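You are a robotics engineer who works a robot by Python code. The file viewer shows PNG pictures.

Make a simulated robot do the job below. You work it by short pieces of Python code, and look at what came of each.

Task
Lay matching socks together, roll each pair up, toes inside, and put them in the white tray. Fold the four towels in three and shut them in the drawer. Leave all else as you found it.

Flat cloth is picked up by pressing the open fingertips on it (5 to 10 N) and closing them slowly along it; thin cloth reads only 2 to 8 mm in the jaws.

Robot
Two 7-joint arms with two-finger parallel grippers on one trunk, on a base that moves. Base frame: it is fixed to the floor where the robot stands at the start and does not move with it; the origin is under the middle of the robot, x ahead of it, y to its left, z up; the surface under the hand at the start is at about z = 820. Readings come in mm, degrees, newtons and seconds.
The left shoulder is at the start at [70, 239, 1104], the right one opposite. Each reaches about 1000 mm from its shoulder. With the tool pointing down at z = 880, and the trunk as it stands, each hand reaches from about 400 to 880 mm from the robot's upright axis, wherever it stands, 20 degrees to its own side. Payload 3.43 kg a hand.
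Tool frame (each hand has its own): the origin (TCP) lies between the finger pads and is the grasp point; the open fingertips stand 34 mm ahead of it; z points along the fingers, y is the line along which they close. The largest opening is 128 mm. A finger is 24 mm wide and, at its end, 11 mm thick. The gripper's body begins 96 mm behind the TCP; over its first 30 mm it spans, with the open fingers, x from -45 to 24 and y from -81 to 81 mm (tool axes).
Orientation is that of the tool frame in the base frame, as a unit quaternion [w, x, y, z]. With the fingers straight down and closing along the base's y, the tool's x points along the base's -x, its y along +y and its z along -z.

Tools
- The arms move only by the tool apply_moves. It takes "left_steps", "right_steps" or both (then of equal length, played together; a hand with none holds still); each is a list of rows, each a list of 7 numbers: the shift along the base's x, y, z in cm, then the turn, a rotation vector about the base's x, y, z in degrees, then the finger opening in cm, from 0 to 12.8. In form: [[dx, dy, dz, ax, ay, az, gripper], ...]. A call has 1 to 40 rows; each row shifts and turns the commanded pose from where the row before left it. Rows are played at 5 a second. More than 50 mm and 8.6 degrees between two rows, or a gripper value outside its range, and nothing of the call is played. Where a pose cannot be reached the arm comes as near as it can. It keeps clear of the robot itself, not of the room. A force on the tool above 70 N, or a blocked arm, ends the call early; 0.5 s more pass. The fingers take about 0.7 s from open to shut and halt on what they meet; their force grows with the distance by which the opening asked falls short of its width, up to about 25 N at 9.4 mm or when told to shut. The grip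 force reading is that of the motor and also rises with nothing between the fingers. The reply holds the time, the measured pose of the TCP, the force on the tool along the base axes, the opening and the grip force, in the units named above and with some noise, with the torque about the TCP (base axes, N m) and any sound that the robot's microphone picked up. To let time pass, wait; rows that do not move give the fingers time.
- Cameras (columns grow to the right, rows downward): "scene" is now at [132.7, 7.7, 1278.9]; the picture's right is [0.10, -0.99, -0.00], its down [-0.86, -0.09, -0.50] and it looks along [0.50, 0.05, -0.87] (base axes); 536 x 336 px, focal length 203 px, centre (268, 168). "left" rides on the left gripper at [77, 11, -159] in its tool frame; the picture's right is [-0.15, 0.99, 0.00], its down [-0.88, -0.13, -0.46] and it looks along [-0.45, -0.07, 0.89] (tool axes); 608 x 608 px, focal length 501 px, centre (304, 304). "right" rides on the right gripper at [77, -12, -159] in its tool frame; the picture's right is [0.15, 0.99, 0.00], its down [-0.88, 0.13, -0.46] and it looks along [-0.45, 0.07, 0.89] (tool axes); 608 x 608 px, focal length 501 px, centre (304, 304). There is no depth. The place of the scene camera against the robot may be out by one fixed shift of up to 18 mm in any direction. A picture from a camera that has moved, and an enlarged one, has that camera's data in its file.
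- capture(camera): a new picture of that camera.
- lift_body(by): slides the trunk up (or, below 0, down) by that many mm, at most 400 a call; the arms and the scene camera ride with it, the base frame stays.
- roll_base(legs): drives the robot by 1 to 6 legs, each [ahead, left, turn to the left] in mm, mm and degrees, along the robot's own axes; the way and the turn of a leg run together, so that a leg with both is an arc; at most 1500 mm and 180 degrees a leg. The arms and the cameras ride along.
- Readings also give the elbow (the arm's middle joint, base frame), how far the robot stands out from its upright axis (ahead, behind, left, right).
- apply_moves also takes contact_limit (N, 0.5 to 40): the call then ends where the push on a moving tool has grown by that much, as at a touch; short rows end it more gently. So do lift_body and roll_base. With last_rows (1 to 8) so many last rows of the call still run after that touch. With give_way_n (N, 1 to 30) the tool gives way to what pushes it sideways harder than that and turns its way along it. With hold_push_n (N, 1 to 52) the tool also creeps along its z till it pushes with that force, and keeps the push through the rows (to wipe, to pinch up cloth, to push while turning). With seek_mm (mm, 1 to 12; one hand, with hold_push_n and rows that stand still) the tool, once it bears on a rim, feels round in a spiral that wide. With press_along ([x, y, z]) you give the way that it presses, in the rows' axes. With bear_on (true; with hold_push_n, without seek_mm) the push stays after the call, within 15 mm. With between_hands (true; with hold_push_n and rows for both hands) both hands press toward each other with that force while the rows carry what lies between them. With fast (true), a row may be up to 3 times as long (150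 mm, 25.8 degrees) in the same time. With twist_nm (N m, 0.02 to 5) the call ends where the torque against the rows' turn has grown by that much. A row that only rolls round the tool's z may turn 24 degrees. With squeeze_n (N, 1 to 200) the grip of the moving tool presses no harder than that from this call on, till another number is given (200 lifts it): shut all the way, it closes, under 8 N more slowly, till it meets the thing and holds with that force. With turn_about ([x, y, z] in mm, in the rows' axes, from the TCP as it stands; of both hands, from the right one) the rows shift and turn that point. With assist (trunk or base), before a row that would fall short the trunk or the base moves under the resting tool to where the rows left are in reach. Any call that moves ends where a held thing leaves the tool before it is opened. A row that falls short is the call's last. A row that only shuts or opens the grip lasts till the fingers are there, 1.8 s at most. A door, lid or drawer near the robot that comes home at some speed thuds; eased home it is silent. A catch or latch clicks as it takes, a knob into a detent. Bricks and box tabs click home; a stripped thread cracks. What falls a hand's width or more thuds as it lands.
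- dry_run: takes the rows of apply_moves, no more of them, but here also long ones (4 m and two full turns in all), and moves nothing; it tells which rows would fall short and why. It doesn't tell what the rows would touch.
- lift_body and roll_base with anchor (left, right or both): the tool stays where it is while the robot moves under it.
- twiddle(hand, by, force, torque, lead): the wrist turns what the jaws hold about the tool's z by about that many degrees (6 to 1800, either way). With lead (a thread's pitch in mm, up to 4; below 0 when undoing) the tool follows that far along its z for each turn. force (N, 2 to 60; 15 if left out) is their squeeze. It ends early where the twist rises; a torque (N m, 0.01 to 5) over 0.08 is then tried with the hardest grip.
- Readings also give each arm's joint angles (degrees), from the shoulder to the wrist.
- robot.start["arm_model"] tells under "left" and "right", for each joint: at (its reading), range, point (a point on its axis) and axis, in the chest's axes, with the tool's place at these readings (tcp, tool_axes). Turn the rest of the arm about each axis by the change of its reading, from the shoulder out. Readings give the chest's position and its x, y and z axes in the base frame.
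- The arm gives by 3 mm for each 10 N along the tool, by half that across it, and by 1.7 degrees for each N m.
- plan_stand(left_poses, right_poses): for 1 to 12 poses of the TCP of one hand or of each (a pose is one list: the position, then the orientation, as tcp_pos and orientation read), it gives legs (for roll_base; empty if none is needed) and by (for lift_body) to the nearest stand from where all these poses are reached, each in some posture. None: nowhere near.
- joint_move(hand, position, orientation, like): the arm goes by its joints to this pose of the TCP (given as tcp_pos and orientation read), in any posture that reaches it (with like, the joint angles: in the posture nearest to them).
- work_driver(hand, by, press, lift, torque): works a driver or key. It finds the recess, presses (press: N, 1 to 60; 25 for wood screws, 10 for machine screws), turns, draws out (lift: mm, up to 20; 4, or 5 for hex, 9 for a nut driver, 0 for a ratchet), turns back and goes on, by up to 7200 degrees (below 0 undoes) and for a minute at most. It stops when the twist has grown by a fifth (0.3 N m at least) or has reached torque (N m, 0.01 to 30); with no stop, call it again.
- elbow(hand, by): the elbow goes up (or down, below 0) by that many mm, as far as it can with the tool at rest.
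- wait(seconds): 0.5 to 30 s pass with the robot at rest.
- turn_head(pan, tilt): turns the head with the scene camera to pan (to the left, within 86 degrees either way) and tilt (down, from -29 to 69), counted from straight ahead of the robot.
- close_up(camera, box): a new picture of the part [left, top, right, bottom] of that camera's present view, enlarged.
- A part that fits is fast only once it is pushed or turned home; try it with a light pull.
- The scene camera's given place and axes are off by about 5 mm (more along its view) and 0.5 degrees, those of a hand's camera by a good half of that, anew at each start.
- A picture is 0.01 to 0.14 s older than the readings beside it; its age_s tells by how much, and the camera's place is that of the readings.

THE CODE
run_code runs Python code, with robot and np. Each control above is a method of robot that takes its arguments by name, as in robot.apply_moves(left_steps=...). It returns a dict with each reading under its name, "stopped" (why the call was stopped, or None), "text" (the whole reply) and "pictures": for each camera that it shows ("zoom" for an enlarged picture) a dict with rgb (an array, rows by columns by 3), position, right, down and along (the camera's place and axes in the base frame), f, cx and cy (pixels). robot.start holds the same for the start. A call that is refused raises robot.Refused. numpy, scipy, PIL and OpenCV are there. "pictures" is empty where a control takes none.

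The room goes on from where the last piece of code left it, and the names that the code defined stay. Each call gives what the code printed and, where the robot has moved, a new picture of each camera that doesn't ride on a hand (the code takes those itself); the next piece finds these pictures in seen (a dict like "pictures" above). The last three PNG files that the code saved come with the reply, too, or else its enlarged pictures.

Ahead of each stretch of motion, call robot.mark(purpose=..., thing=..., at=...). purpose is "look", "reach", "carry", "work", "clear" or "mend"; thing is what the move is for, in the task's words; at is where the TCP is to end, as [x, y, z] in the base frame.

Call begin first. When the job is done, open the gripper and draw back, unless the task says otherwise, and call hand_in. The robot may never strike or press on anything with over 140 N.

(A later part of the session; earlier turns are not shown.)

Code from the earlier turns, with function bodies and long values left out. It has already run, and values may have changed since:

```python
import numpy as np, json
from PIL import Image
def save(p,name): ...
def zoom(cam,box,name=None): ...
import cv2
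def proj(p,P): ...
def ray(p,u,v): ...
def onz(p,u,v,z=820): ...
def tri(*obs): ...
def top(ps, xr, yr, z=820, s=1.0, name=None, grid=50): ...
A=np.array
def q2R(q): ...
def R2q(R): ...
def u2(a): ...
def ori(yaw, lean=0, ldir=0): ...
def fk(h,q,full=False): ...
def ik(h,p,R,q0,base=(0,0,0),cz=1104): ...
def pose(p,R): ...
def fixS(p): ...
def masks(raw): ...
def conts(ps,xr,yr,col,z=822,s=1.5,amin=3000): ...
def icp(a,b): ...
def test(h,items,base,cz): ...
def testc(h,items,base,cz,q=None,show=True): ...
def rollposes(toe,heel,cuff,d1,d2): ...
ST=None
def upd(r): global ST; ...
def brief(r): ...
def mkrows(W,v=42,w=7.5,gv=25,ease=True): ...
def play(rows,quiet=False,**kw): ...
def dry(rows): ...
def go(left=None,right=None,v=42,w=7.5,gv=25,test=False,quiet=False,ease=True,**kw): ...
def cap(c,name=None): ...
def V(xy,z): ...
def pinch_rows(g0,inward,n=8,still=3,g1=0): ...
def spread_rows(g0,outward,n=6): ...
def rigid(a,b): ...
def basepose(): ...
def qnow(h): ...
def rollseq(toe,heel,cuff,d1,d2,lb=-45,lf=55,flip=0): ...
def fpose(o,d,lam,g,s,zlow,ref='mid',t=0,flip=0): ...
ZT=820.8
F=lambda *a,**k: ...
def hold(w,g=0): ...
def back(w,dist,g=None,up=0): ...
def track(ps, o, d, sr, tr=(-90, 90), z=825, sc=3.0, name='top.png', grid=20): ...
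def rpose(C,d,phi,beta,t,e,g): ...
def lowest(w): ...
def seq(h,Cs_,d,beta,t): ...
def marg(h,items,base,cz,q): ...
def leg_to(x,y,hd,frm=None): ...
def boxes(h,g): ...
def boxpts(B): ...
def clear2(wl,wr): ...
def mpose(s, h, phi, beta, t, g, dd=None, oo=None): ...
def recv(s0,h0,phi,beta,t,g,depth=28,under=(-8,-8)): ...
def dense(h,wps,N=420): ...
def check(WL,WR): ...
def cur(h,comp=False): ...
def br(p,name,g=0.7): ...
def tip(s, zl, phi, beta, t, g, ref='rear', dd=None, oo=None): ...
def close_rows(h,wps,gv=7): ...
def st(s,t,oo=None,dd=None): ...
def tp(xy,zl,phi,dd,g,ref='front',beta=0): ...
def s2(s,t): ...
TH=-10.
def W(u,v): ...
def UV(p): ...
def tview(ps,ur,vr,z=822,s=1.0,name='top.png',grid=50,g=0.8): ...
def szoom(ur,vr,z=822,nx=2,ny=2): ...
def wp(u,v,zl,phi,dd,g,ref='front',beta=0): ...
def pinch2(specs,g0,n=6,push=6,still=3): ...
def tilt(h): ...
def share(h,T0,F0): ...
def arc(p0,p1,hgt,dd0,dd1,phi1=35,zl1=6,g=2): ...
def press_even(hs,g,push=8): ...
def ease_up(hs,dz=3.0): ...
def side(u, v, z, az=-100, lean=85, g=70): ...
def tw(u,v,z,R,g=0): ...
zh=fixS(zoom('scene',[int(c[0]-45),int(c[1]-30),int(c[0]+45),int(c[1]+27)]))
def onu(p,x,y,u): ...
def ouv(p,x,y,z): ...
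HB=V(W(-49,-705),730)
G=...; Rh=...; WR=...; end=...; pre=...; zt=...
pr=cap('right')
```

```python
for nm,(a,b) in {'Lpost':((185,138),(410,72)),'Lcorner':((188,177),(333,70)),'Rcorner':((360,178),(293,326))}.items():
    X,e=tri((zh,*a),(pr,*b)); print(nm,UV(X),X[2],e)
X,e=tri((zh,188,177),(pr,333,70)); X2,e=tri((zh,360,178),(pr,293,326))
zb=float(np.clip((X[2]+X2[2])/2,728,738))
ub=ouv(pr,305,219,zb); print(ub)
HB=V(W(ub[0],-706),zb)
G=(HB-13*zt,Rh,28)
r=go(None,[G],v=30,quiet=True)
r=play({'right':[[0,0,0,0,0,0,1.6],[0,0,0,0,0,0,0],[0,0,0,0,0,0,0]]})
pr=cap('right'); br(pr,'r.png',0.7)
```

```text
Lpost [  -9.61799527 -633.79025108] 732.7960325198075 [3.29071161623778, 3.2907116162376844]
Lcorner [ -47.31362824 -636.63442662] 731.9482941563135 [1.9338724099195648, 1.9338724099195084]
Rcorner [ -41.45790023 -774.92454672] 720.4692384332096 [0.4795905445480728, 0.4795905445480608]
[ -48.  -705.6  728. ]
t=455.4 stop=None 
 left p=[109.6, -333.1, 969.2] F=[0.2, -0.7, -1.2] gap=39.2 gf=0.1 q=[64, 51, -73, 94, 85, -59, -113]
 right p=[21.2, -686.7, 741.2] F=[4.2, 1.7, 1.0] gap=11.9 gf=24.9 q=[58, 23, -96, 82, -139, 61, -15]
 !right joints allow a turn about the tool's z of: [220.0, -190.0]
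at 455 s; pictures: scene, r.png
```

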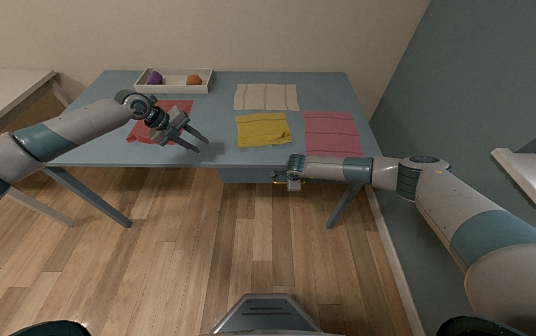

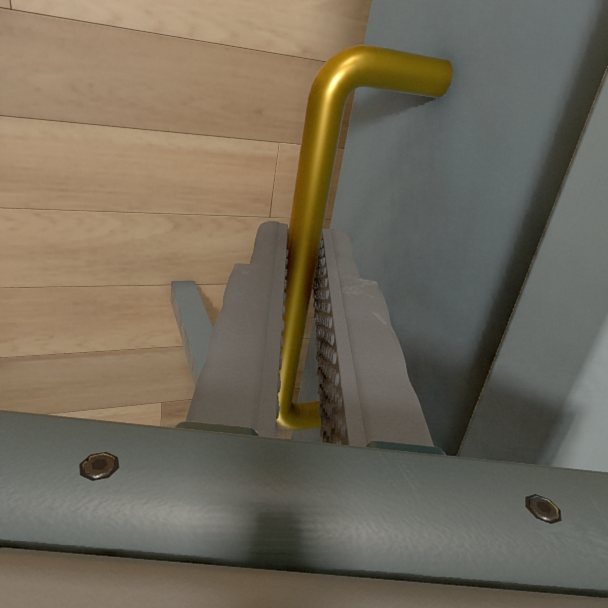

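```python
robot.mark(purpose='work',thing='drawer: pull open',at=[float(x) for x in cur('right')[0]-300*u2(TH)])
du=-u2(TH)
rows=[[float(du[0]*s),float(du[1]*s),0,0,0,0,0] for s in (0.5,1,1.5,2,2,2,2,2,2,1.5,1,0.5)]
r=play({'right':rows},give_way_n=6)
print(UV(ST['right_tcp_pos']))
s1=fixS(cap('scene'))
zd=fixS(zoom('scene',[190,130,400,260])); br(zd,'zd.png',0.7)
pr=cap('right'); br(pr,'r.png',0.7)
```

```text
t=458.3 stop=None 
 left p=[109.6, -332.9, 969.2] F=[0.2, -0.7, -1.4] gap=39.2 gf=0.2 q=[64, 51, -73, 94, 85, -59, -114]
 right p=[-155.8, -652.9, 741.3] F=[5.9, 5.9, 0.1] gap=11.9 gf=24.9 q=[49, 31, -100, 111, -156, 77, 4]
 !right joints allow a turn about the tool's z of: [190.0, -220.0]
[-232.09566456 -703.89676267]
at 458 s; pictures: scene, zd.png, r.png
```

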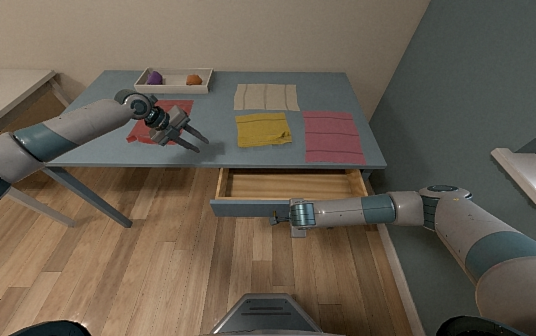

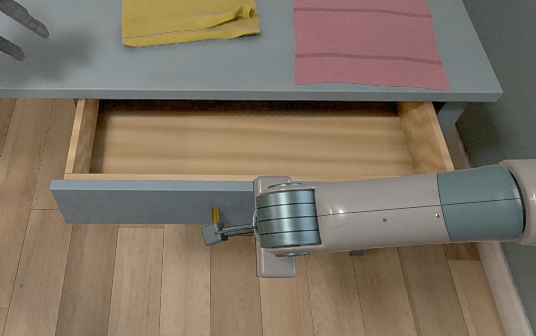

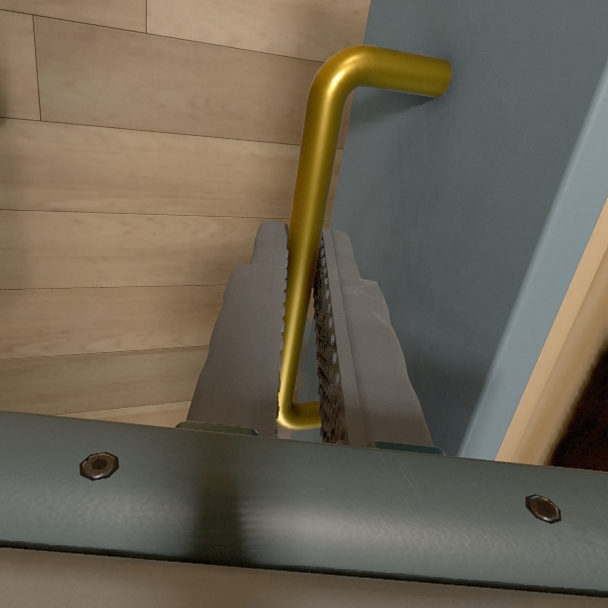

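```python
du=u2(170.6)
rows=[[float(du[0]*s),float(du[1]*s),0,0,0,0,0] for s in [1]*15]
print(robot.dry_run(right_steps=rows)['text'])
r=play({'right':rows},give_way_n=5,contact_limit=12)
print(UV(ST['right_tcp_pos']))
s1=fixS(cap('scene'))
zd=fixS(zoom('scene',[190,130,410,270])); br(zd,'zd.png',0.7)
pr=cap('right'); br(pr,'r.png',0.7)
```

```text
every row is in reach
t=464.9 stop=None 
 left p=[109.8, -332.5, 968.9] F=[0.4, -0.4, -1.0] gap=39.2 gf=0.0 q=[64, 51, -73, 94, 85, -59, -114]
 right p=[-303.7, -624.7, 741.3] F=[5.3, 3.3, 1.3] gap=11.9 gf=25.1 q=[56, 22, -130, 126, -166, 87, 37]
 !right joints allow a turn about the tool's z of: [130.0, -230.0]
[-382.64560984 -701.80774951]
at 465 s; pictures: scene, zd.png, r.png
```

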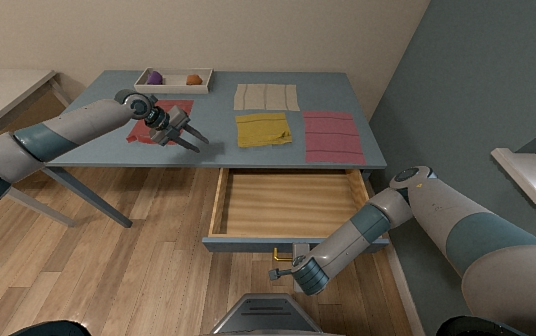

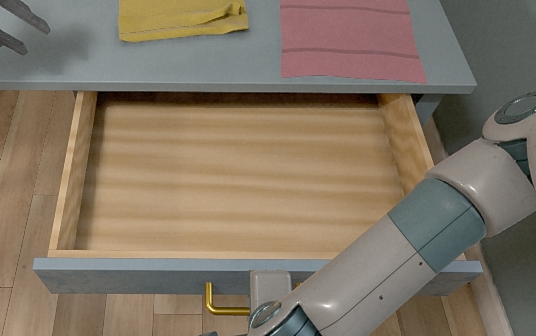

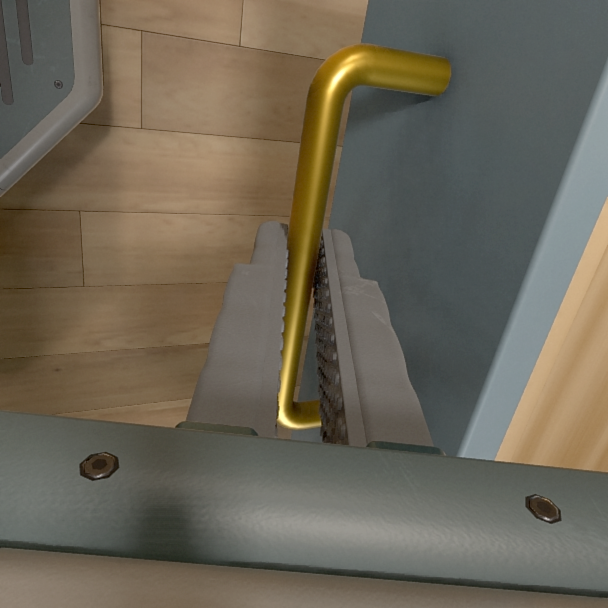

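```python
za=fixS(zoom('scene',[195,160,265,260])); br(za,'za.png',0.8)
zb_=fixS(zoom('scene',[330,160,400,260])); br(zb_,'zb.png',0.8)
def onv(p,x,y,v):
    d=ray(p,x,y); n=u2(TH+90); o=p['position']
    t=(v-UV(o)[1])/(d@n); P=o+t*d; return np.r_[UV(P),P[2]].round(1)
print(UV(zd['position']),zd['position'][2])
print('front panel top outer edge on u=-340', onu(zd,150,270,-340),' inner',ouv(zd,150,258,785),' box front inner',ouv(zd,150,250,778))
for z in (770,778,785):
    print(z,'L inner',ouv(zd,97,95,z),ouv(zd,75,249,z),'R inner',ouv(zd,402,95,z),ouv(zd,423,170,z))
```

```text
[-569.02861274 -605.91600728] 1511.4
front panel top outer edge on u=-340 [-340.  -548.   791.1]  inner [-320.5 -546.6  785. ]  box front inner [-305.9 -545.5  778. ]
770 L inner [  -4.  -429.2  770. ] [-301.2 -429.6  770. ] R inner [   -5.1 -1011.6   770. ] [ -166.1 -1004.5   770. ]
778 L inner [ -10.1 -431.1  778. ] [-304.1 -431.5  778. ] R inner [  -11.2 -1007.3   778. ] [ -170.5 -1000.2   778. ]
785 L inner [ -15.5 -432.8  785. ] [-306.6 -433.2  785. ] R inner [  -16.5 -1003.4   785. ] [-174.3 -996.4  785. ]
at 465 s; pictures: za.png, zb.png
```

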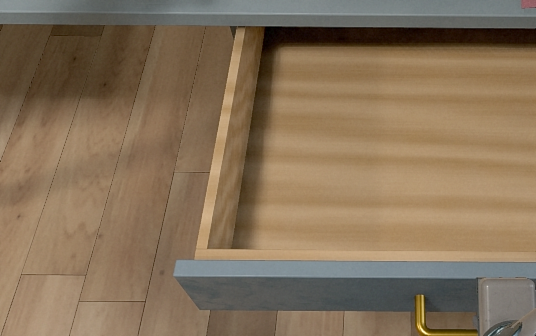

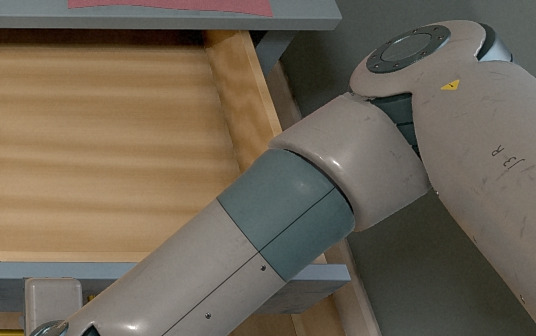

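```python
for z in (770,778,786):
    Li=ouv(za,207,248,z); Ri=ouv(zb_,270,140,z); Ri2=ouv(zb_,238,31,z)
    print(z,'Lin',Li,'Lout',ouv(za,196,248,z),'Rin',Ri,Ri2,'Rout',ouv(zb_,280,133,z),'floorL',onv(za,232,248,Li[1]),onv(za,260,60,Li[1]),'floorR',onv(zb_,238,170,Ri[1]),onv(zb_,205,45,Ri2[1]))
print('panel corners',onu(za,175,275,-340),onu(za,197,310,-340),onu(zb_,351,280,-340),onu(zb_,305,312,-340))
print('panel inner top',ouv(za,176,260,791))
print('table edge',ouv(za,300,14,ZT),ouv(zb_,342,17,ZT))
```

```text
770 Lin [-301.4 -401.1  770. ] Lout [-301.3 -389.1  770. ] Rin [ -169.9 -1007.5   770. ] [   -3.  -1013.3   770. ] Rout [ -160.4 -1022.6   770. ] floorL [-260.  -401.1  655.3] [  33.3 -401.1  650.7] floorR [ -158.8 -1007.5   665.4] [   50.7 -1013.3   664.4]
778 Lin [-304.2 -403.3  778. ] Lout [-304.2 -391.4  778. ] Rin [ -174.2 -1003.1   778. ] [   -9.1 -1008.9   778. ] Rout [ -164.8 -1018.1   778. ] floorL [-263.3 -403.3  664.5] [  26.8 -403.3  659.9] floorR [ -163.3 -1003.1   674.6] [   44.  -1008.9   673.5]
786 Lin [-307.1 -405.6  786. ] Lout [-307.1 -393.8  786. ] Rin [-178.6 -998.8  786. ] [  -15.2 -1004.5   786. ] Rout [ -169.2 -1013.6   786. ] floorL [-266.8 -405.6  674.1] [  20.1 -405.6  669.6] floorR [-167.7 -998.8  683.7] [   37.3 -1004.5   682.7]
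panel corners [-340.  -381.1  799.5] [-340.  -374.9  673.2] [ -340.  -1039.5   778.1] [ -340.  -1041.4   658.4]
panel inner top [-321.6 -376.4  791. ]
table edge [ -13.2 -484.8  820.8] [  -19.2 -1126.2   820.8]
at 465 s; pictures: none, as the robot has not moved
```

```python
rows=[[float(du[0]*s),float(du[1]*s),0,0,0,0,0] for s in [0.7]*4]
t_=robot.dry_run(right_steps=rows)['text']; print(t_)
if 'every row' in t_:
    r=play({'right':rows},give_way_n=5,contact_limit=10)
    print(UV(ST['right_tcp_pos']))
```

```text
every row is in reach
t=466.4 stop=None 
 left p=[109.6, -332.6, 969.1] F=[0.1, -0.7, -1.1] gap=39.2 gf=0.1 q=[64, 51, -73, 94, 85, -59, -113]
 right p=[-330.6, -619.7, 741.3] F=[6.0, 7.1, 0.3] gap=11.9 gf=25.3 q=[60, 16, -139, 128, -166, 88, 49]
 !right joints allow a turn about the tool's z of: [120.0, -230.0]
[-410.00517928 -701.55484672]
at 466 s; pictures: scene
```

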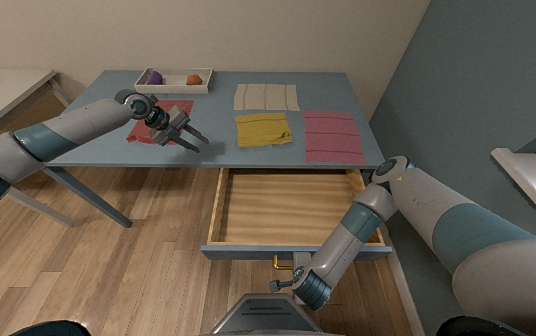

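```python
pR,RR=cur('right'); zt=RR.apply([0,0,1])
b0=UV(basepose()); b1=A([-612,-785.]); sh=b0-b1
def hv(u,v,z,dd,g=44,sh=(0,0)): return (V(W(u+sh[0],v+sh[1]),z),ori(dd-90),g)
TL=hv(95,-797,965,-13.8,sh=sh); TR=hv(85,-1020,965,-13.8,sh=sh)
robot.mark(purpose='clear',thing='drawer handle',at=[float(x) for x in pR-90*zt])
WR=[(pR-45*zt,RR,30),(V(W(-380,-735),890),ori(-101,10,170),36),TR]
WL=[(cur('left')[0]*0.7+TL[0]*0.3,ori(-143,21,110),44),(cur('left')[0]*0.35+TL[0]*0.65,ori(-124,10,110),44),TL]
check(WL,WR); t_=go(WL,WR,test=True)
if 'every row' in t_:
    r=play({'right':[[0,0,0,0,0,0,2.8]]},quiet=True)
    robot.mark(purpose='reach',thing='pink towel',at=[float(x) for x in V(W(95,-1020),860)])
    r=go(WL,WR)
    plA=cap('left'); prA=cap('right'); sA=fixS(cap('scene'))
    r=upd(robot.roll_base(legs=[leg_to(*W(*b1),-10)])); brief(r); print(UV(basepose()),basepose(),UV(ST['right_elbow']))
    pl=cap('left'); pr=cap('right'); br(pl,'l.png',0.8); br(pr,'r.png',0.8)
    br(prA,'rA.png',0.8)
```

```text
hand clearance 60.2 lowest Lf,Lb,Rf,Rb [ 103.4  190.  -115.6  -19. ]
DRY 17 right hand would fall short: row 6 (row 6: joint 4 at its end (1 is at the shoulder); short by 11.0 mm and 1.0 degrees; another posture of the arm reaches the last pose; with assist the robot looks for a place from which the rows are in reach)
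at 466 s; pictures: scene
```

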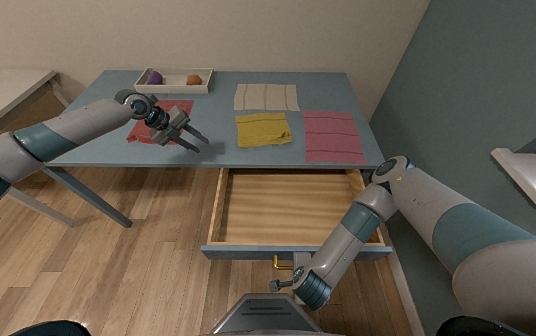

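```python
WR=[(pR-42*zt,RR,28),(V(W(-392,-704),852),ori(-100,6,170),28),(V(W(-250,-745),925),ori(-102),38),TR]
c0=cur('left')[0]
WL=[(c0*0.9+TL[0]*0.1,ori(-154,27,110),42),(c0*0.75+TL[0]*0.25,ori(-146,22,110),44),(c0*0.4+TL[0]*0.6,ori(-126,12,110),44),TL]
check(WL,WR); t_=go(WL,WR,test=True)
if 'every row' in t_:
    r=play({'right':[[0,0,0,0,0,0,2.8]]},quiet=True)
    robot.mark(purpose='reach',thing='pink towel',at=[float(x) for x in V(W(95,-1020),860)])
    r=go(WL,WR)
    plA=cap('left'); prA=cap('right'); sA=fixS(cap('scene'))
    r=upd(robot.roll_base(legs=[leg_to(*W(*b1),-10)])); brief(r); print(UV(basepose()),basepose(),UV(ST['right_elbow']))
    pl=cap('left'); pr=cap('right'); br(pl,'l.png',0.8); br(pr,'r.png',0.8)
    br(prA,'rA.png',0.8)
```

```text
hand clearance 60.2 lowest Lf,Lb,Rf,Rb [ 103.4  190.  -115.6  -19. ]
DRY 15 every row is in reach
t=473.2 stop=None 
 left p=[96.6, -601.5, 964.3] F=[-0.4, -0.5, 0.1] gap=42.0 gf=0.0 q=[76, 6, -81, 62, 74, -90, -38]
 right p=[47.3, -820.7, 964.6] F=[0.0, 0.4, -0.1] gap=44.8 gf=0.1 q=[94, 31, -115, 79, -82, 68, -40]
 !left joints allow a turn about the tool's z of: [130.0, -220.0]
 !right joints allow a turn about the tool's z of: [220.0, -130.0]
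t=475.7 stop=None 
 left p=[149.6, -799.0, 964.8] F=[0.1, 0.3, -0.2] gap=42.0 gf=0.0 q=[76, 6, -81, 62, 74, -90, -38]
 right p=[99.3, -1018.5, 964.8] F=[0.5, 0.7, -0.2] gap=44.8 gf=0.0 q=[94, 31, -115, 79, -82, 68, -40]
[-614.61975174 -782.71885806] (-546.2, -664.1, -10.1) [ -165.4399468  -1221.28236866]
at 476 s; pictures: scene, l.png, r.png, rA.png
```

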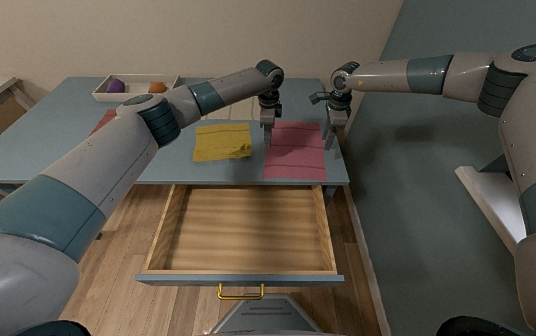

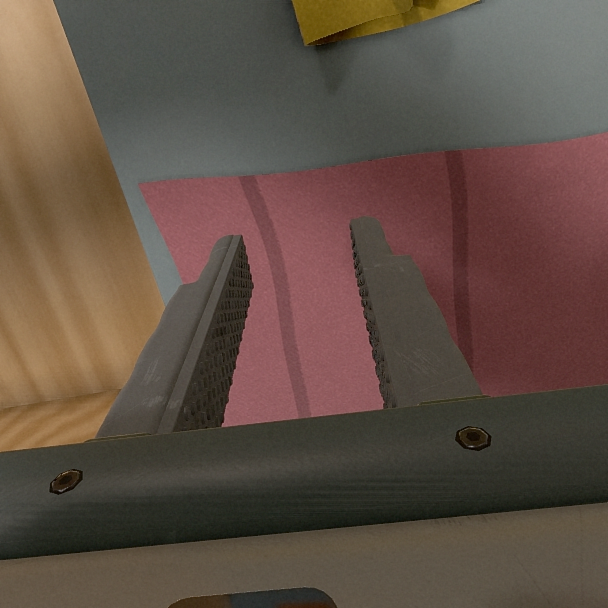

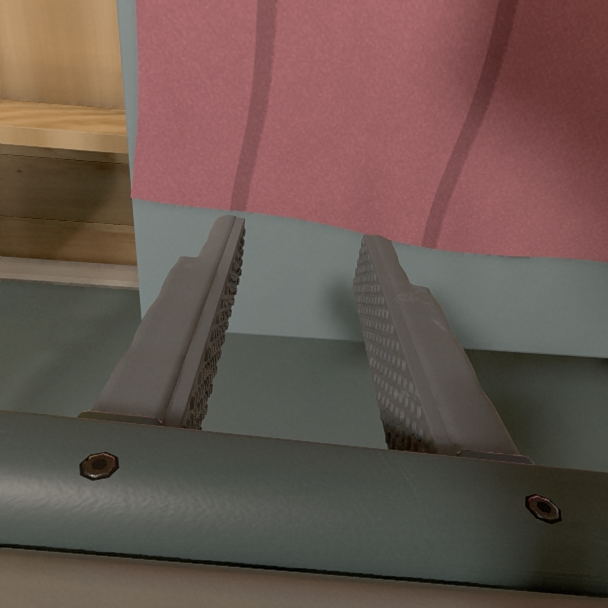

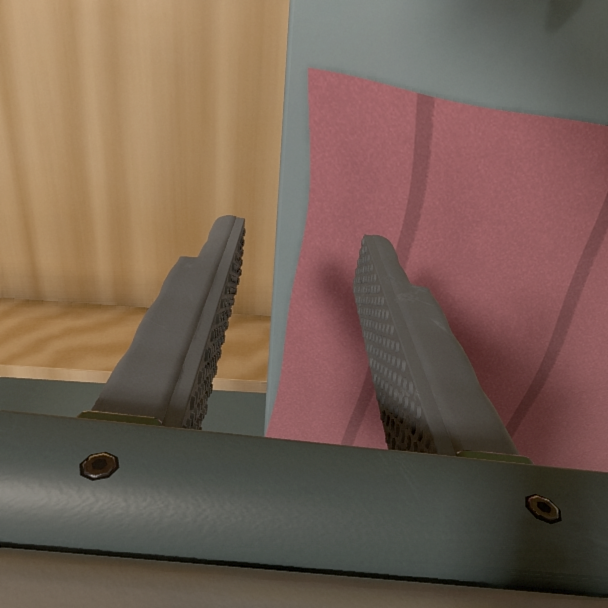

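```python
Z=822.5
print('L corner',ouv(pl,139,184,Z),'stripe1',ouv(pl,247,176,Z),'stripe2',ouv(pl,454,151,Z),'edge',ouv(pl,350,163,Z),ouv(pl,600,135,Z))
print('R corner',ouv(pr,132,197,Z),'stripe1',ouv(pr,238,211,Z),'stripe2',ouv(pr,429,247,Z),'edge',ouv(pr,330,226,Z),ouv(pr,600,261,Z))
print('rA corner',ouv(prA,308,68,Z),ouv(prA,426,95,Z))
print('table edge',ouv(pl,55,0,ZT),ouv(pl,165,285,ZT),ouv(pr,122,50,ZT),ouv(pr,140,320,ZT))
# right wall of the drawer: rim inner edge & floor line, seen from two places
for z in (770,774,778,782):
    a=ouv(pr,60,130,z); b=ouv(prA,100,381-3,z); a2=ouv(pr,60,150,z); b2=ouv(prA,200,391,z)
    print(z,'inner',a,'outer',a2,b2)
br(zoom('right',[0,60,160,220]),'z1.png',0.8)
big=cv2.resize(prA['rgb'][270:430,0:300],None,fx=3,fy=3,interpolation=cv2.INTER_CUBIC); Image.fromarray(big).save('big.png')
br(plA,'lA.png',0.8)
```

```text
L corner [  -2.8 -768.6  822.5] stripe1 [  62.  -777.8  822.5] stripe2 [ 184.1 -789.5  822.5] edge [ 123.5 -783.3  822.5] [ 267.  -798.4  822.5]
R corner [  -22.2 -1030.2   822.5] stripe1 [   42.3 -1034.4   822.5] stripe2 [  164.1 -1049.2   822.5] edge [   99.8 -1039.9   822.5] [  276.  -1050.8   822.5]
rA corner [  -6.4 -765.9  822.5] [  60.  -774.7  822.5]
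table edge [ -11.8 -669.3  820.8] [ -10.6 -836.1  820.8] [ -21.3 -950.1  820.8] [  -24.6 -1117.2   820.8]
770 inner [  -84.1 -1003.1   770. ] outer [  -86.1 -1016.3   770. ] [  -80.4 -1028.3   770. ]
774 inner [  -82.3 -1002.4   774. ] outer [  -84.2 -1015.5   774. ] [  -79.6 -1025.2   774. ]
778 inner [  -80.4 -1001.7   778. ] outer [  -82.4 -1014.6   778. ] [  -78.8 -1022.1   778. ]
782 inner [  -78.6 -1001.    782. ] outer [  -80.5 -1013.8   782. ] [  -77.9 -1019.    782. ]
at 476 s; pictures: z1.png, big.png, lA.png
```

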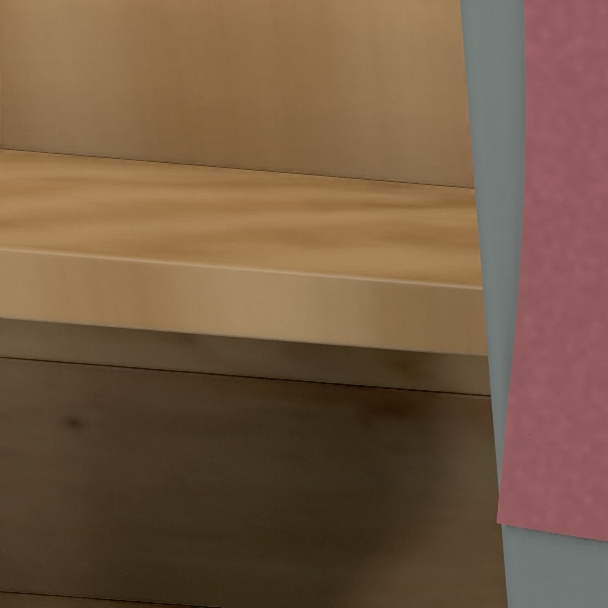

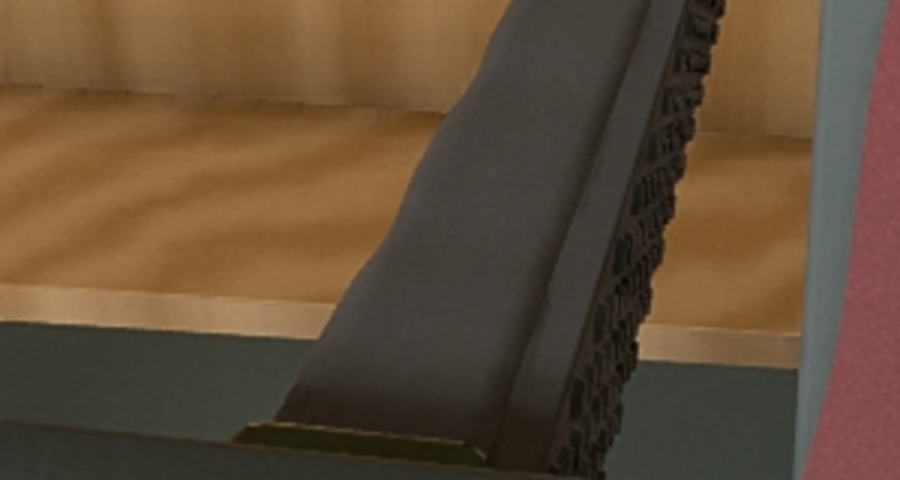

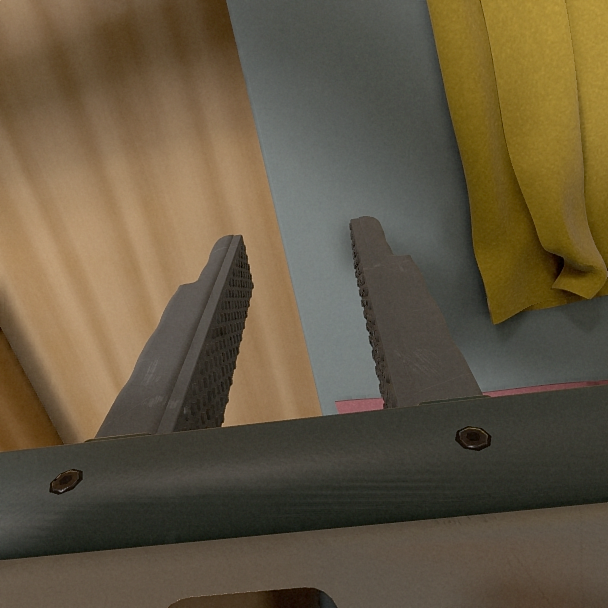

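```python
for h,p in (('left',pl),('right',pr)):
    P,R=cur(h); g=ST[h+'_finger_gap']
    pts=[P+R.apply([x,s*g/2,34]) for x in (12,-12) for s in (-1,1)]
    print(h,proj(p,pts).round(1))
zl1=zoom('left',[200,180,400,280]); zr1=zoom('right',[200,180,400,280])
for h,z_,nm in (('left',zl1,'zl.png'),('right',zr1,'zr.png')):
    P,R=cur(h); g=ST[h+'_finger_gap']
    im=(255*(z_['rgb']/255.)**0.6).astype(np.uint8).copy()
    for q in proj(z_,[P+R.apply([x,s*g/2,34]) for x in (12,-12) for s in (-1,1)]): cv2.circle(im,(int(q[0]),int(q[1])),3,(0,255,0),1)
    Image.fromarray(im).save(nm)
# wall: planes through camera & image lines
def line_vz(p,x,y,u=-90):
    d=ray(p,x,y); o=p['position']; return A([UV(o)[1],o[2]]),A([d@u2(TH+90),d[2]])
def isect(a,b):
    t=np.linalg.solve(np.c_[a[1],-b[1]],b[0]-a[0]); return (a[0]+t[0]*a[1]).round(1)
f=160/608
print('floor line',isect(line_vz(pr,240*f,60+168*f),line_vz(prA,100,270+35)))
print('rim inner',isect(line_vz(pr,240*f,60+268*f),line_vz(prA,100,270+100.5)))
print('rim outer',isect(line_vz(pr,240*f,60+335*f),line_vz(prA,100,270+112)))
```

```text
left [[250.  238.2]
 [353.2 223.7]
 [261.  291. ]
 [359.  277.9]]
right [[253.8 224.4]
 [363.8 240.1]
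 [248.  278.6]
 [352.5 292.7]]
floor line [-997.7  682.3]
rim inner [-1000.2   787.6]
rim outer [-1011.1   788.3]
at 476 s; pictures: zl.png, zr.png
```

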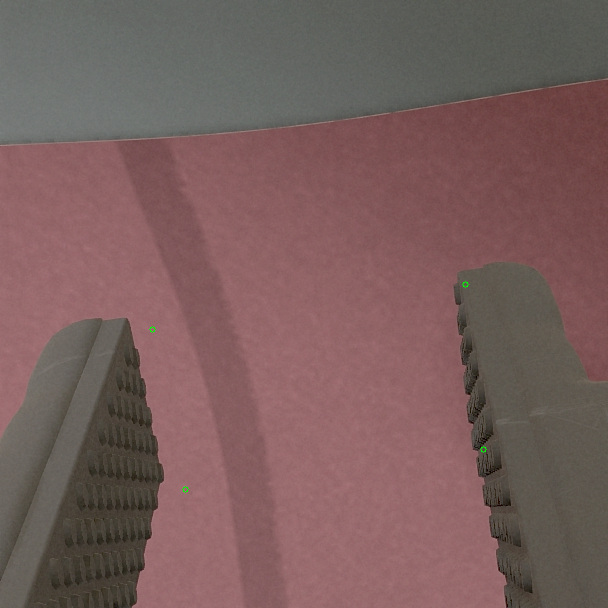

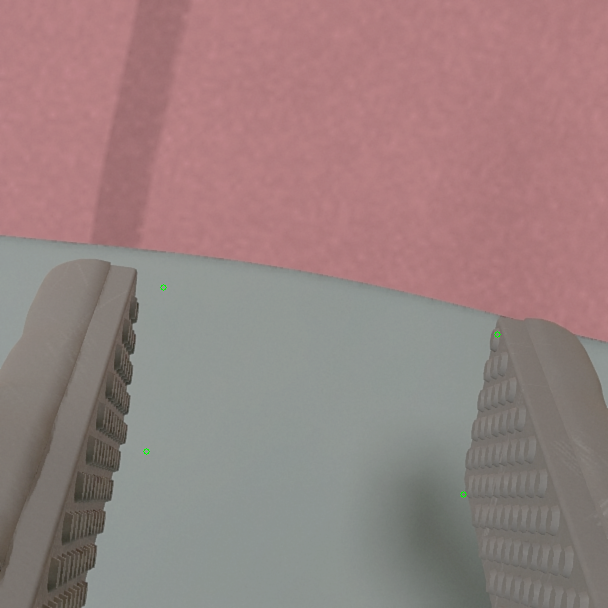

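```python
zz=szoom((-40,420),(-1090,-730),nx=2,ny=1)
_=tview(zz,(-40,420),(-1090,-730),z=822.5,s=1.8,name='top.png')
_=tview([pl,pr],(-40,420),(-1090,-730),z=822.5,s=1.8,name='top2.png')
```

```text
at 476 s; pictures: top.png, top2.png
```

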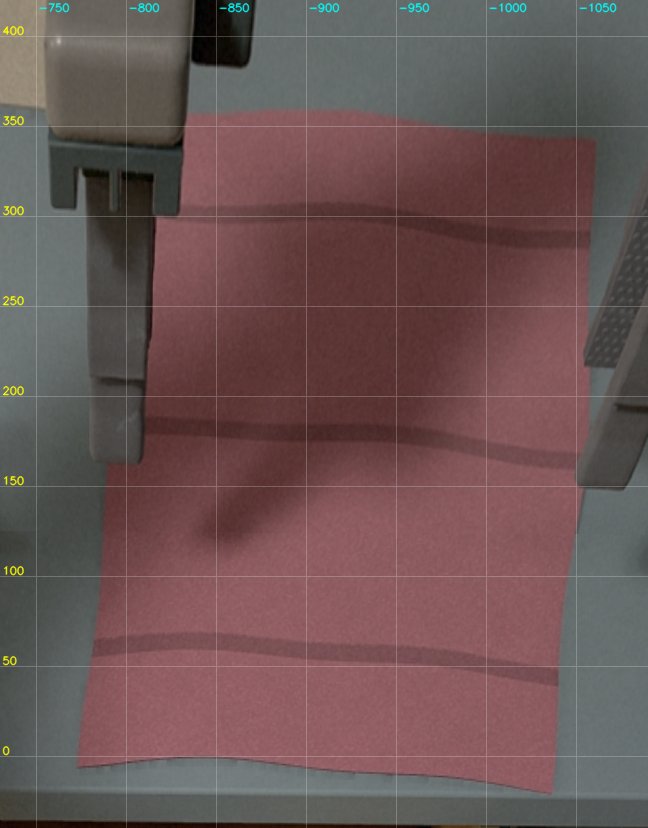

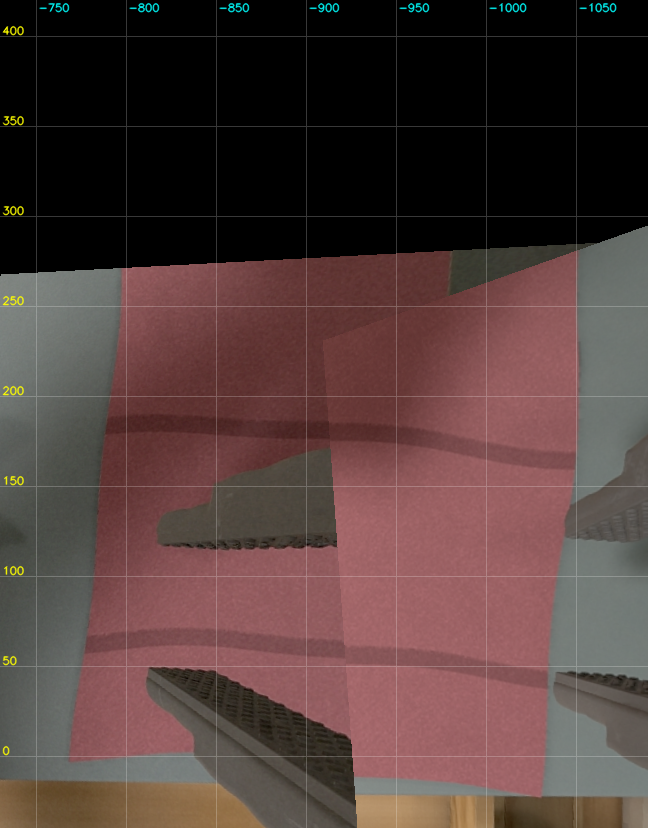

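```python
ZF=682.0
dd=-14.8
PL=(111,-803.5); PR=(93,-1024)
WL=[wp(*PL,3,0,dd,44,'mid')]; WR=[wp(*PR,3,0,dd,44,'mid')]
check(WL,WR); t_=go(WL,WR,test=True)
if 'every row' in t_:
    robot.mark(purpose='reach',thing='pink towel',at=[float(x) for x in WR[0][0]])
    r=go(WL,WR,v=36)
    pl=cap('left'); pr=cap('right'); br(pl,'l.png',0.8); br(pr,'r.png',0.8)
```

```text
hand clearance 58.2 lowest Lf,Lb,Rf,Rb [  3. 133.   3. 133.]
DRY 4 every row is in reach
t=477.2 stop=None 
 left p=[165.2, -811.0, 857.4] F=[-0.2, -0.1, 0.7] gap=42.0 gf=0.0 q=[69, -1, -83, 44, 69, -80, -49]
 right p=[108.4, -1025.0, 857.8] F=[0.5, 0.7, 0.4] gap=44.8 gf=0.0 q=[83, 28, -115, 69, -86, 62, -44]
 !left joints allow a turn about the tool's z of: [120.0, -230.0]
 !right joints allow a turn about the tool's z of: [220.0, -120.0]
at 477 s; pictures: scene, l.png, r.png
```

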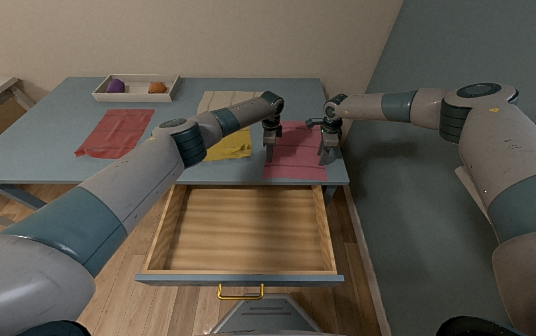

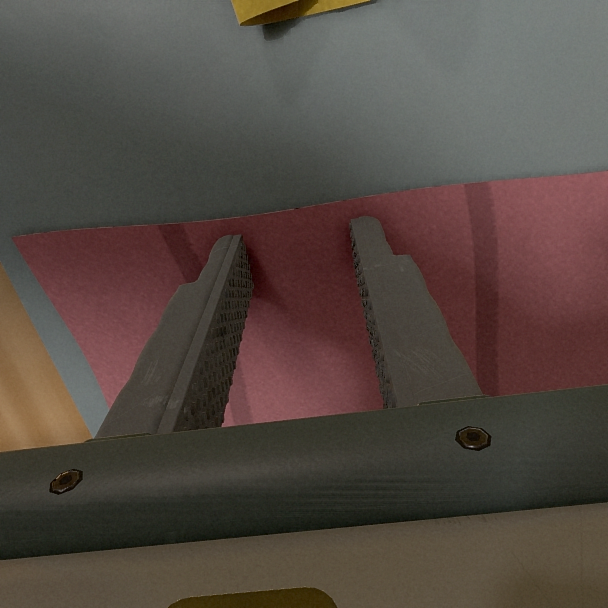

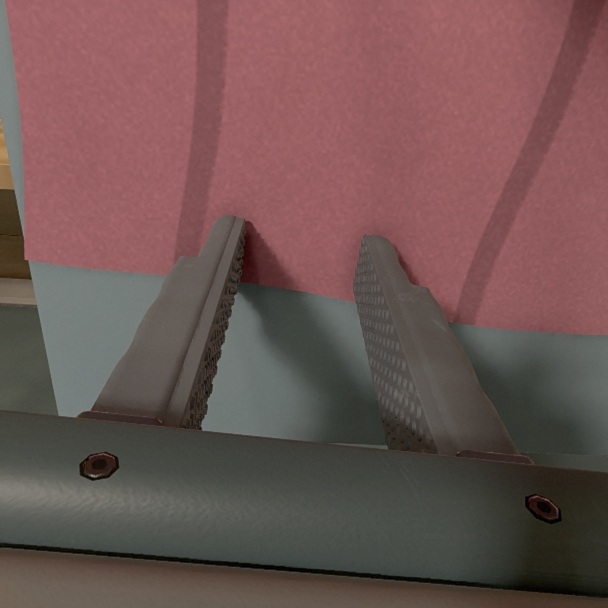

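```python
hs=['left','right']
robot.mark(purpose='work',thing='pink towel: pinch at the third line',at=[float(x) for x in cur('right')[0]])
press_even(hs,44)
r=pinch2({'left':(0,0),'right':(0,0)},44,n=7,push=7,still=0)
r=ease_up(hs)
pl=cap('left'); pr=cap('right'); br(pl,'l.png',0.8); br(pr,'r.png',0.8)
```

```text
{'left': (np.float64(-11.2), np.float64(-2.0), array([ 0.9,  0.8, -8.4])), 'right': (np.float64(4.0), np.float64(-4.3), array([-1. , -1.1, -8.9]))} [855.6, 855.4]
t=486.6 stop=None 
 left p=[164.6, -811.5, 855.7] F=[0.4, -1.5, 6.8] gap=2.1 gf=22.4 q=[69, -1, -82, 44, 69, -80, -49]
 right p=[108.9, -1024.3, 855.5] F=[-0.6, 1.5, 7.1] gap=8.0 gf=2.9 q=[83, 27, -115, 68, -86, 61, -44]
 !left joints allow a turn about the tool's z of: [120.0, -230.0]
 !right joints allow a turn about the tool's z of: [220.0, -120.0]
t=487.6 stop=None 
 left p=[164.8, -811.6, 855.8] F=[0.1, -1.0, 2.7] gap=2.1 gf=22.4 q=[69, -1, -82, 44, 69, -80, -48]
 right p=[109.0, -1024.6, 855.8] F=[0.9, 2.3, 1.5] gap=2.4 gf=19.2 q=[83, 27, -115, 69, -86, 61, -44]
 !left joints allow a turn about the tool's z of: [120.0, -230.0]
 !right joints allow a turn about the tool's z of: [220.0, -120.0]
at 488 s; pictures: scene, l.png, r.png
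```

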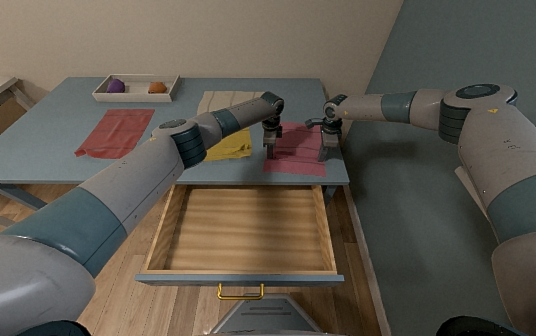

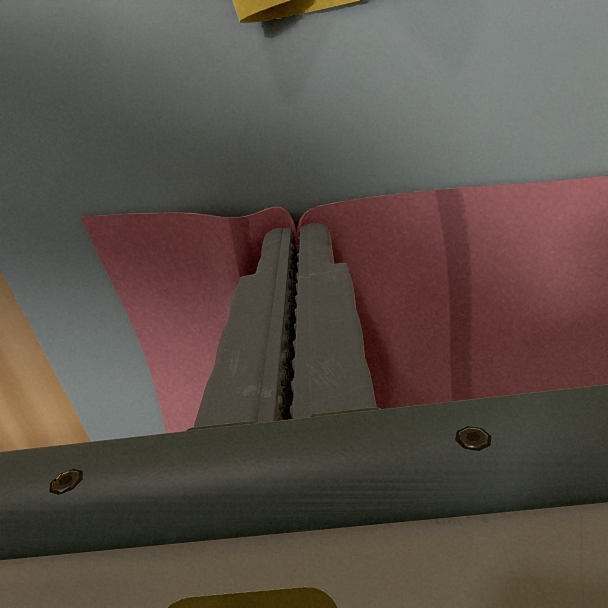

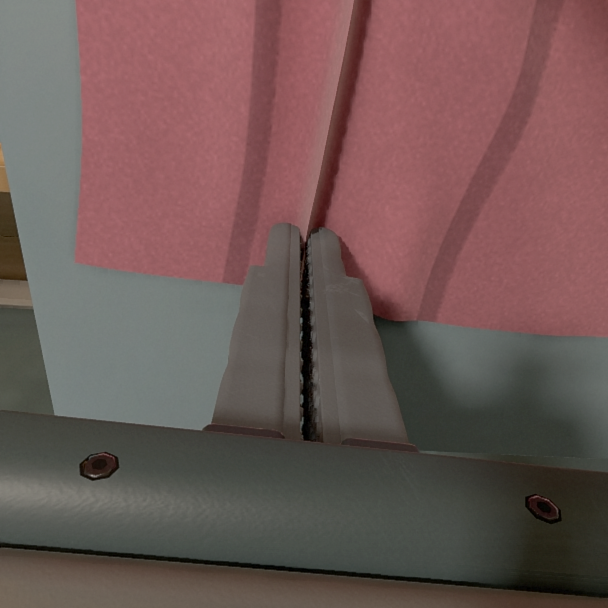

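```python
def hfix(p,h):
    p=dict(p); k=p['f']/501.
    p['cx']=p['cx']+{'left':-4.8,'right':-4.1}[h]*k; p['cy']=p['cy']+{'left':-2.0,'right':-4.0}[h]*k; return p
for h,p,c,s2 in (('left',pl,(82,216),(446,189)),('right',pr,(75,262),(427,320))):
    q=hfix(p,h); P=cur(h)[0]
    a=(onz(q,*c,Z)-P)@u2(dd); b=(onz(q,*s2,Z)-P)@u2(dd)
    print(h,'short',round(-a,1),'long',round(b+180,1),'ridge',round((365+a-b-180)/2,1))
print(np.linalg.norm(cur('left')[0]-cur('right')[0]),UV(cur('left')[0]),UV(cur('right')[0]))
```

```text
left short 83.1 long 239.9 ridge 21.0
right short 92.1 long 239.4 ridge 16.8
220.19381617620851 [ 111.19457457 -804.51094849] [   93.22645608 -1023.96776702]
at 488 s; pictures: none, as the robot has not moved
```

```python
HD=109.7; DD=-9.6
def pair(u,v,z,ang=DD,phi=0,g=0,hd=None):
    hd=HD if hd is None else hd
    C=V(W(u,v),z); return rpose(C,ang,phi,0,hd,0,g),rpose(C,ang,phi,0,-hd,0,g)
def pairs(lst):
    P=[pair(*a) for a in lst]; return [p[0] for p in P],[p[1] for p in P]
uA=-181; vc=-833
WL,WR=pairs([(102,-914,900,-14.7),(85,-905,1010,-14),(10,-875,1080,-12),(-120,-842,1050,-10),(uA-4,vc,ZF+258)])
L2,R2=pairs([(uA+20,vc,ZF+220),(uA+130,vc,ZF+110),(uA+19,vc,ZF+8,DD,-20)])
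check(WL+L2,WR+R2); t_=go(WL+L2,WR+R2,test=True)
if 'every row' in t_:
    robot.mark(purpose='carry',thing='pink towel',at=[float(x) for x in WR[-1][0]])
    r=go(WL,WR,v=32)
    pl=cap('left'); pr=cap('right'); br(pl,'l.png',0.8); br(pr,'r.png',0.8)
    zs_=fixS(zoom('scene',[210,130,380,290])); br(zs_,'zs.png',0.8)
```

```text
hand clearance 56.2 lowest Lf,Lb,Rf,Rb [-134.9  -36.3 -134.9  -36.3]
DRY 24 every row is in reach
t=492.1 stop=None 
 left p=[-113.5, -678.0, 976.0] F=[0.0, -2.7, 0.6] gap=2.1 gf=22.9 q=[73, 27, -89, 127, 74, -94, 10]
 right p=[-150.3, -896.4, 975.3] F=[1.3, 3.8, 0.2] gap=2.4 gf=20.0 q=[97, 36, -118, 132, -102, 68, 6]
 !left joints allow a turn about the tool's z of: [180.0, -170.0]
 !right joints allow a turn about the tool's z of: [170.0, -180.0]
at 493 s; pictures: scene, l.png, r.png, zs.png
```

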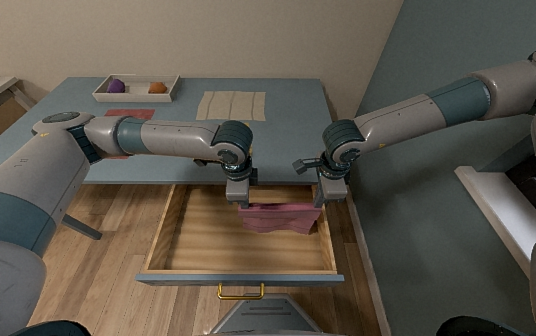

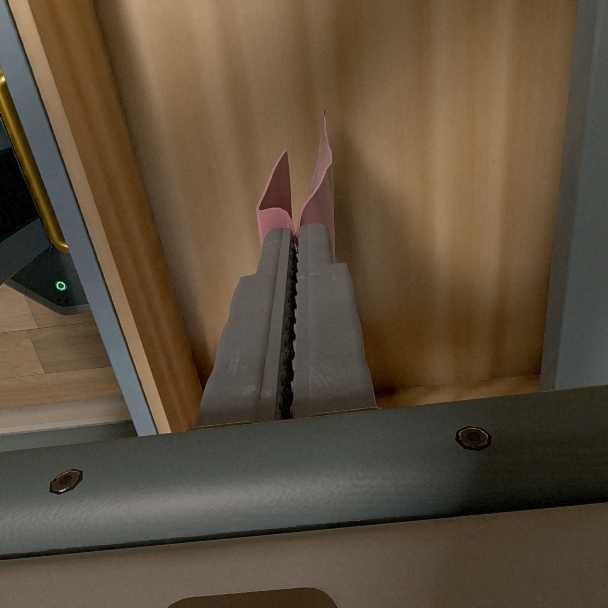

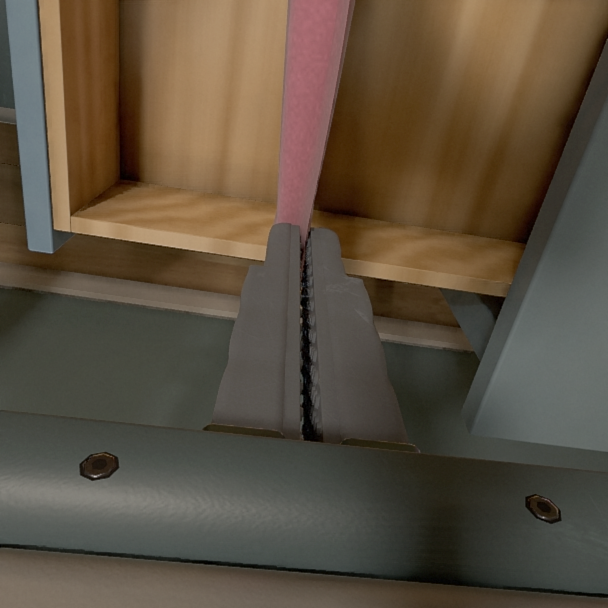

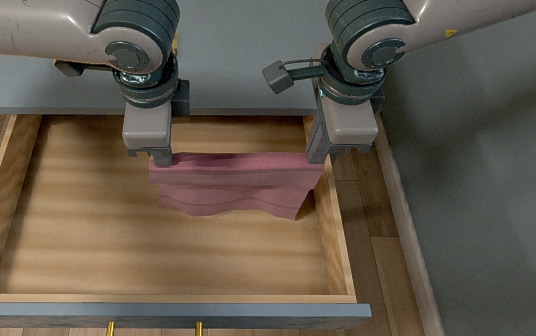

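```python
def show(X,e=None): return (np.r_[UV(X),X[2]].round(1),None if e is None else np.round(e,1))
print('bottom left',show(*tri((hfix(pl,'left'),324,110),(zs_,158,205))))
print('short left',show(*tri((hfix(pl,'left'),287,150),(zs_,150,183))))
print('rim corner',show(*tri((hfix(pr,'right'),71,217),(zs_,347,294))))
for z in (676,682,688): print(z,'floor corner',ouv(hfix(pr,'right'),121,180,z),'floor line',ouv(hfix(pr,'right'),525,243,z))
for z in (783,787): print(z,'rim',ouv(hfix(pr,'right'),71,217,z),ouv(hfix(pr,'right'),508,282,z))
print('bottom edge',[ouv(zs_,x,y,700) for x,y in ((158,205),(195,216),(230,211),(260,209),(295,220))])
print('table edge', ouv(hfix(pr,'right'),470,430,ZT),ouv(hfix(pl,'left'),555,385,ZT))
print(UV(cur('left')[0]),UV(cur('right')[0]),cur('left')[0][2]-34,ST['chest position'])
```

```text
bottom left (array([-162.8, -693.5,  699. ]), array([2.5, 2.5]))
short left (array([-188.5, -694.9,  853.9]), array([0.7, 0.7]))
rim corner (array([ -342. , -1001.7,   787.6]), array([1.6, 1.6]))
676 floor corner [ -341.9 -1000.5   676. ] floor line [   44.8 -1001.6   676. ]
682 floor corner [-340.  -998.7  682. ] floor line [  41.7 -999.8  682. ]
688 floor corner [-338.1 -996.9  688. ] floor line [  38.5 -998.   688. ]
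783 rim [ -344.  -1001.8   783. ] [  -13.1 -1002.4   783. ]
787 rim [ -342.3 -1000.3   787. ] [  -15.2 -1000.8   787. ]
bottom edge [array([-164.7, -691.6,  700. ]), array([-186.9, -764.2,  700. ]), array([-177.4, -831.7,  700. ]), array([-173.8, -890. ,  700. ]), array([-195.6, -955.1,  700. ])]
table edge [  -18.2 -1118.9   820.8] [ -13.8 -906.2  820.8]
[-186.07972735 -721.27011935] [-184.39589065 -942.74238555] 942.0 [-542.4, -665.8, 1315.2]
at 493 s; pictures: none, as the robot has not moved
```

```python
HD=108.8
WL,WR=pairs([(uA+3,vc,ZF+240),(uA+66,vc,ZF+177),(uA+130,vc,ZF+113,DD,-4)])
robot.mark(purpose='work',thing='pink towel: fold in three in the drawer',at=[float(x) for x in WR[-1][0]])
r=go(WL,WR,v=22)
pl=cap('left'); pr=cap('right'); br(pl,'l.png',0.8); br(pr,'r.png',0.8)
zs_=fixS(zoom('scene',[220,150,350,260])); br(zs_,'zs.png',0.8)
```

```text
t=495.6 stop=None 
 left p=[15.4, -704.1, 827.3] F=[-0.1, -0.3, 0.6] gap=2.1 gf=22.8 q=[65, 22, -94, 96, 61, -80, -11]
 right p=[-20.3, -918.6, 827.6] F=[0.8, 1.2, 0.0] gap=2.4 gf=18.9 q=[84, 29, -122, 101, -109, 57, -10]
 !left joints allow a turn about the tool's z of: [170.0, -240.0]
 !right joints allow a turn about the tool's z of: [230.0, -170.0]
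at 496 s; pictures: scene, l.png, r.png, zs.png
```

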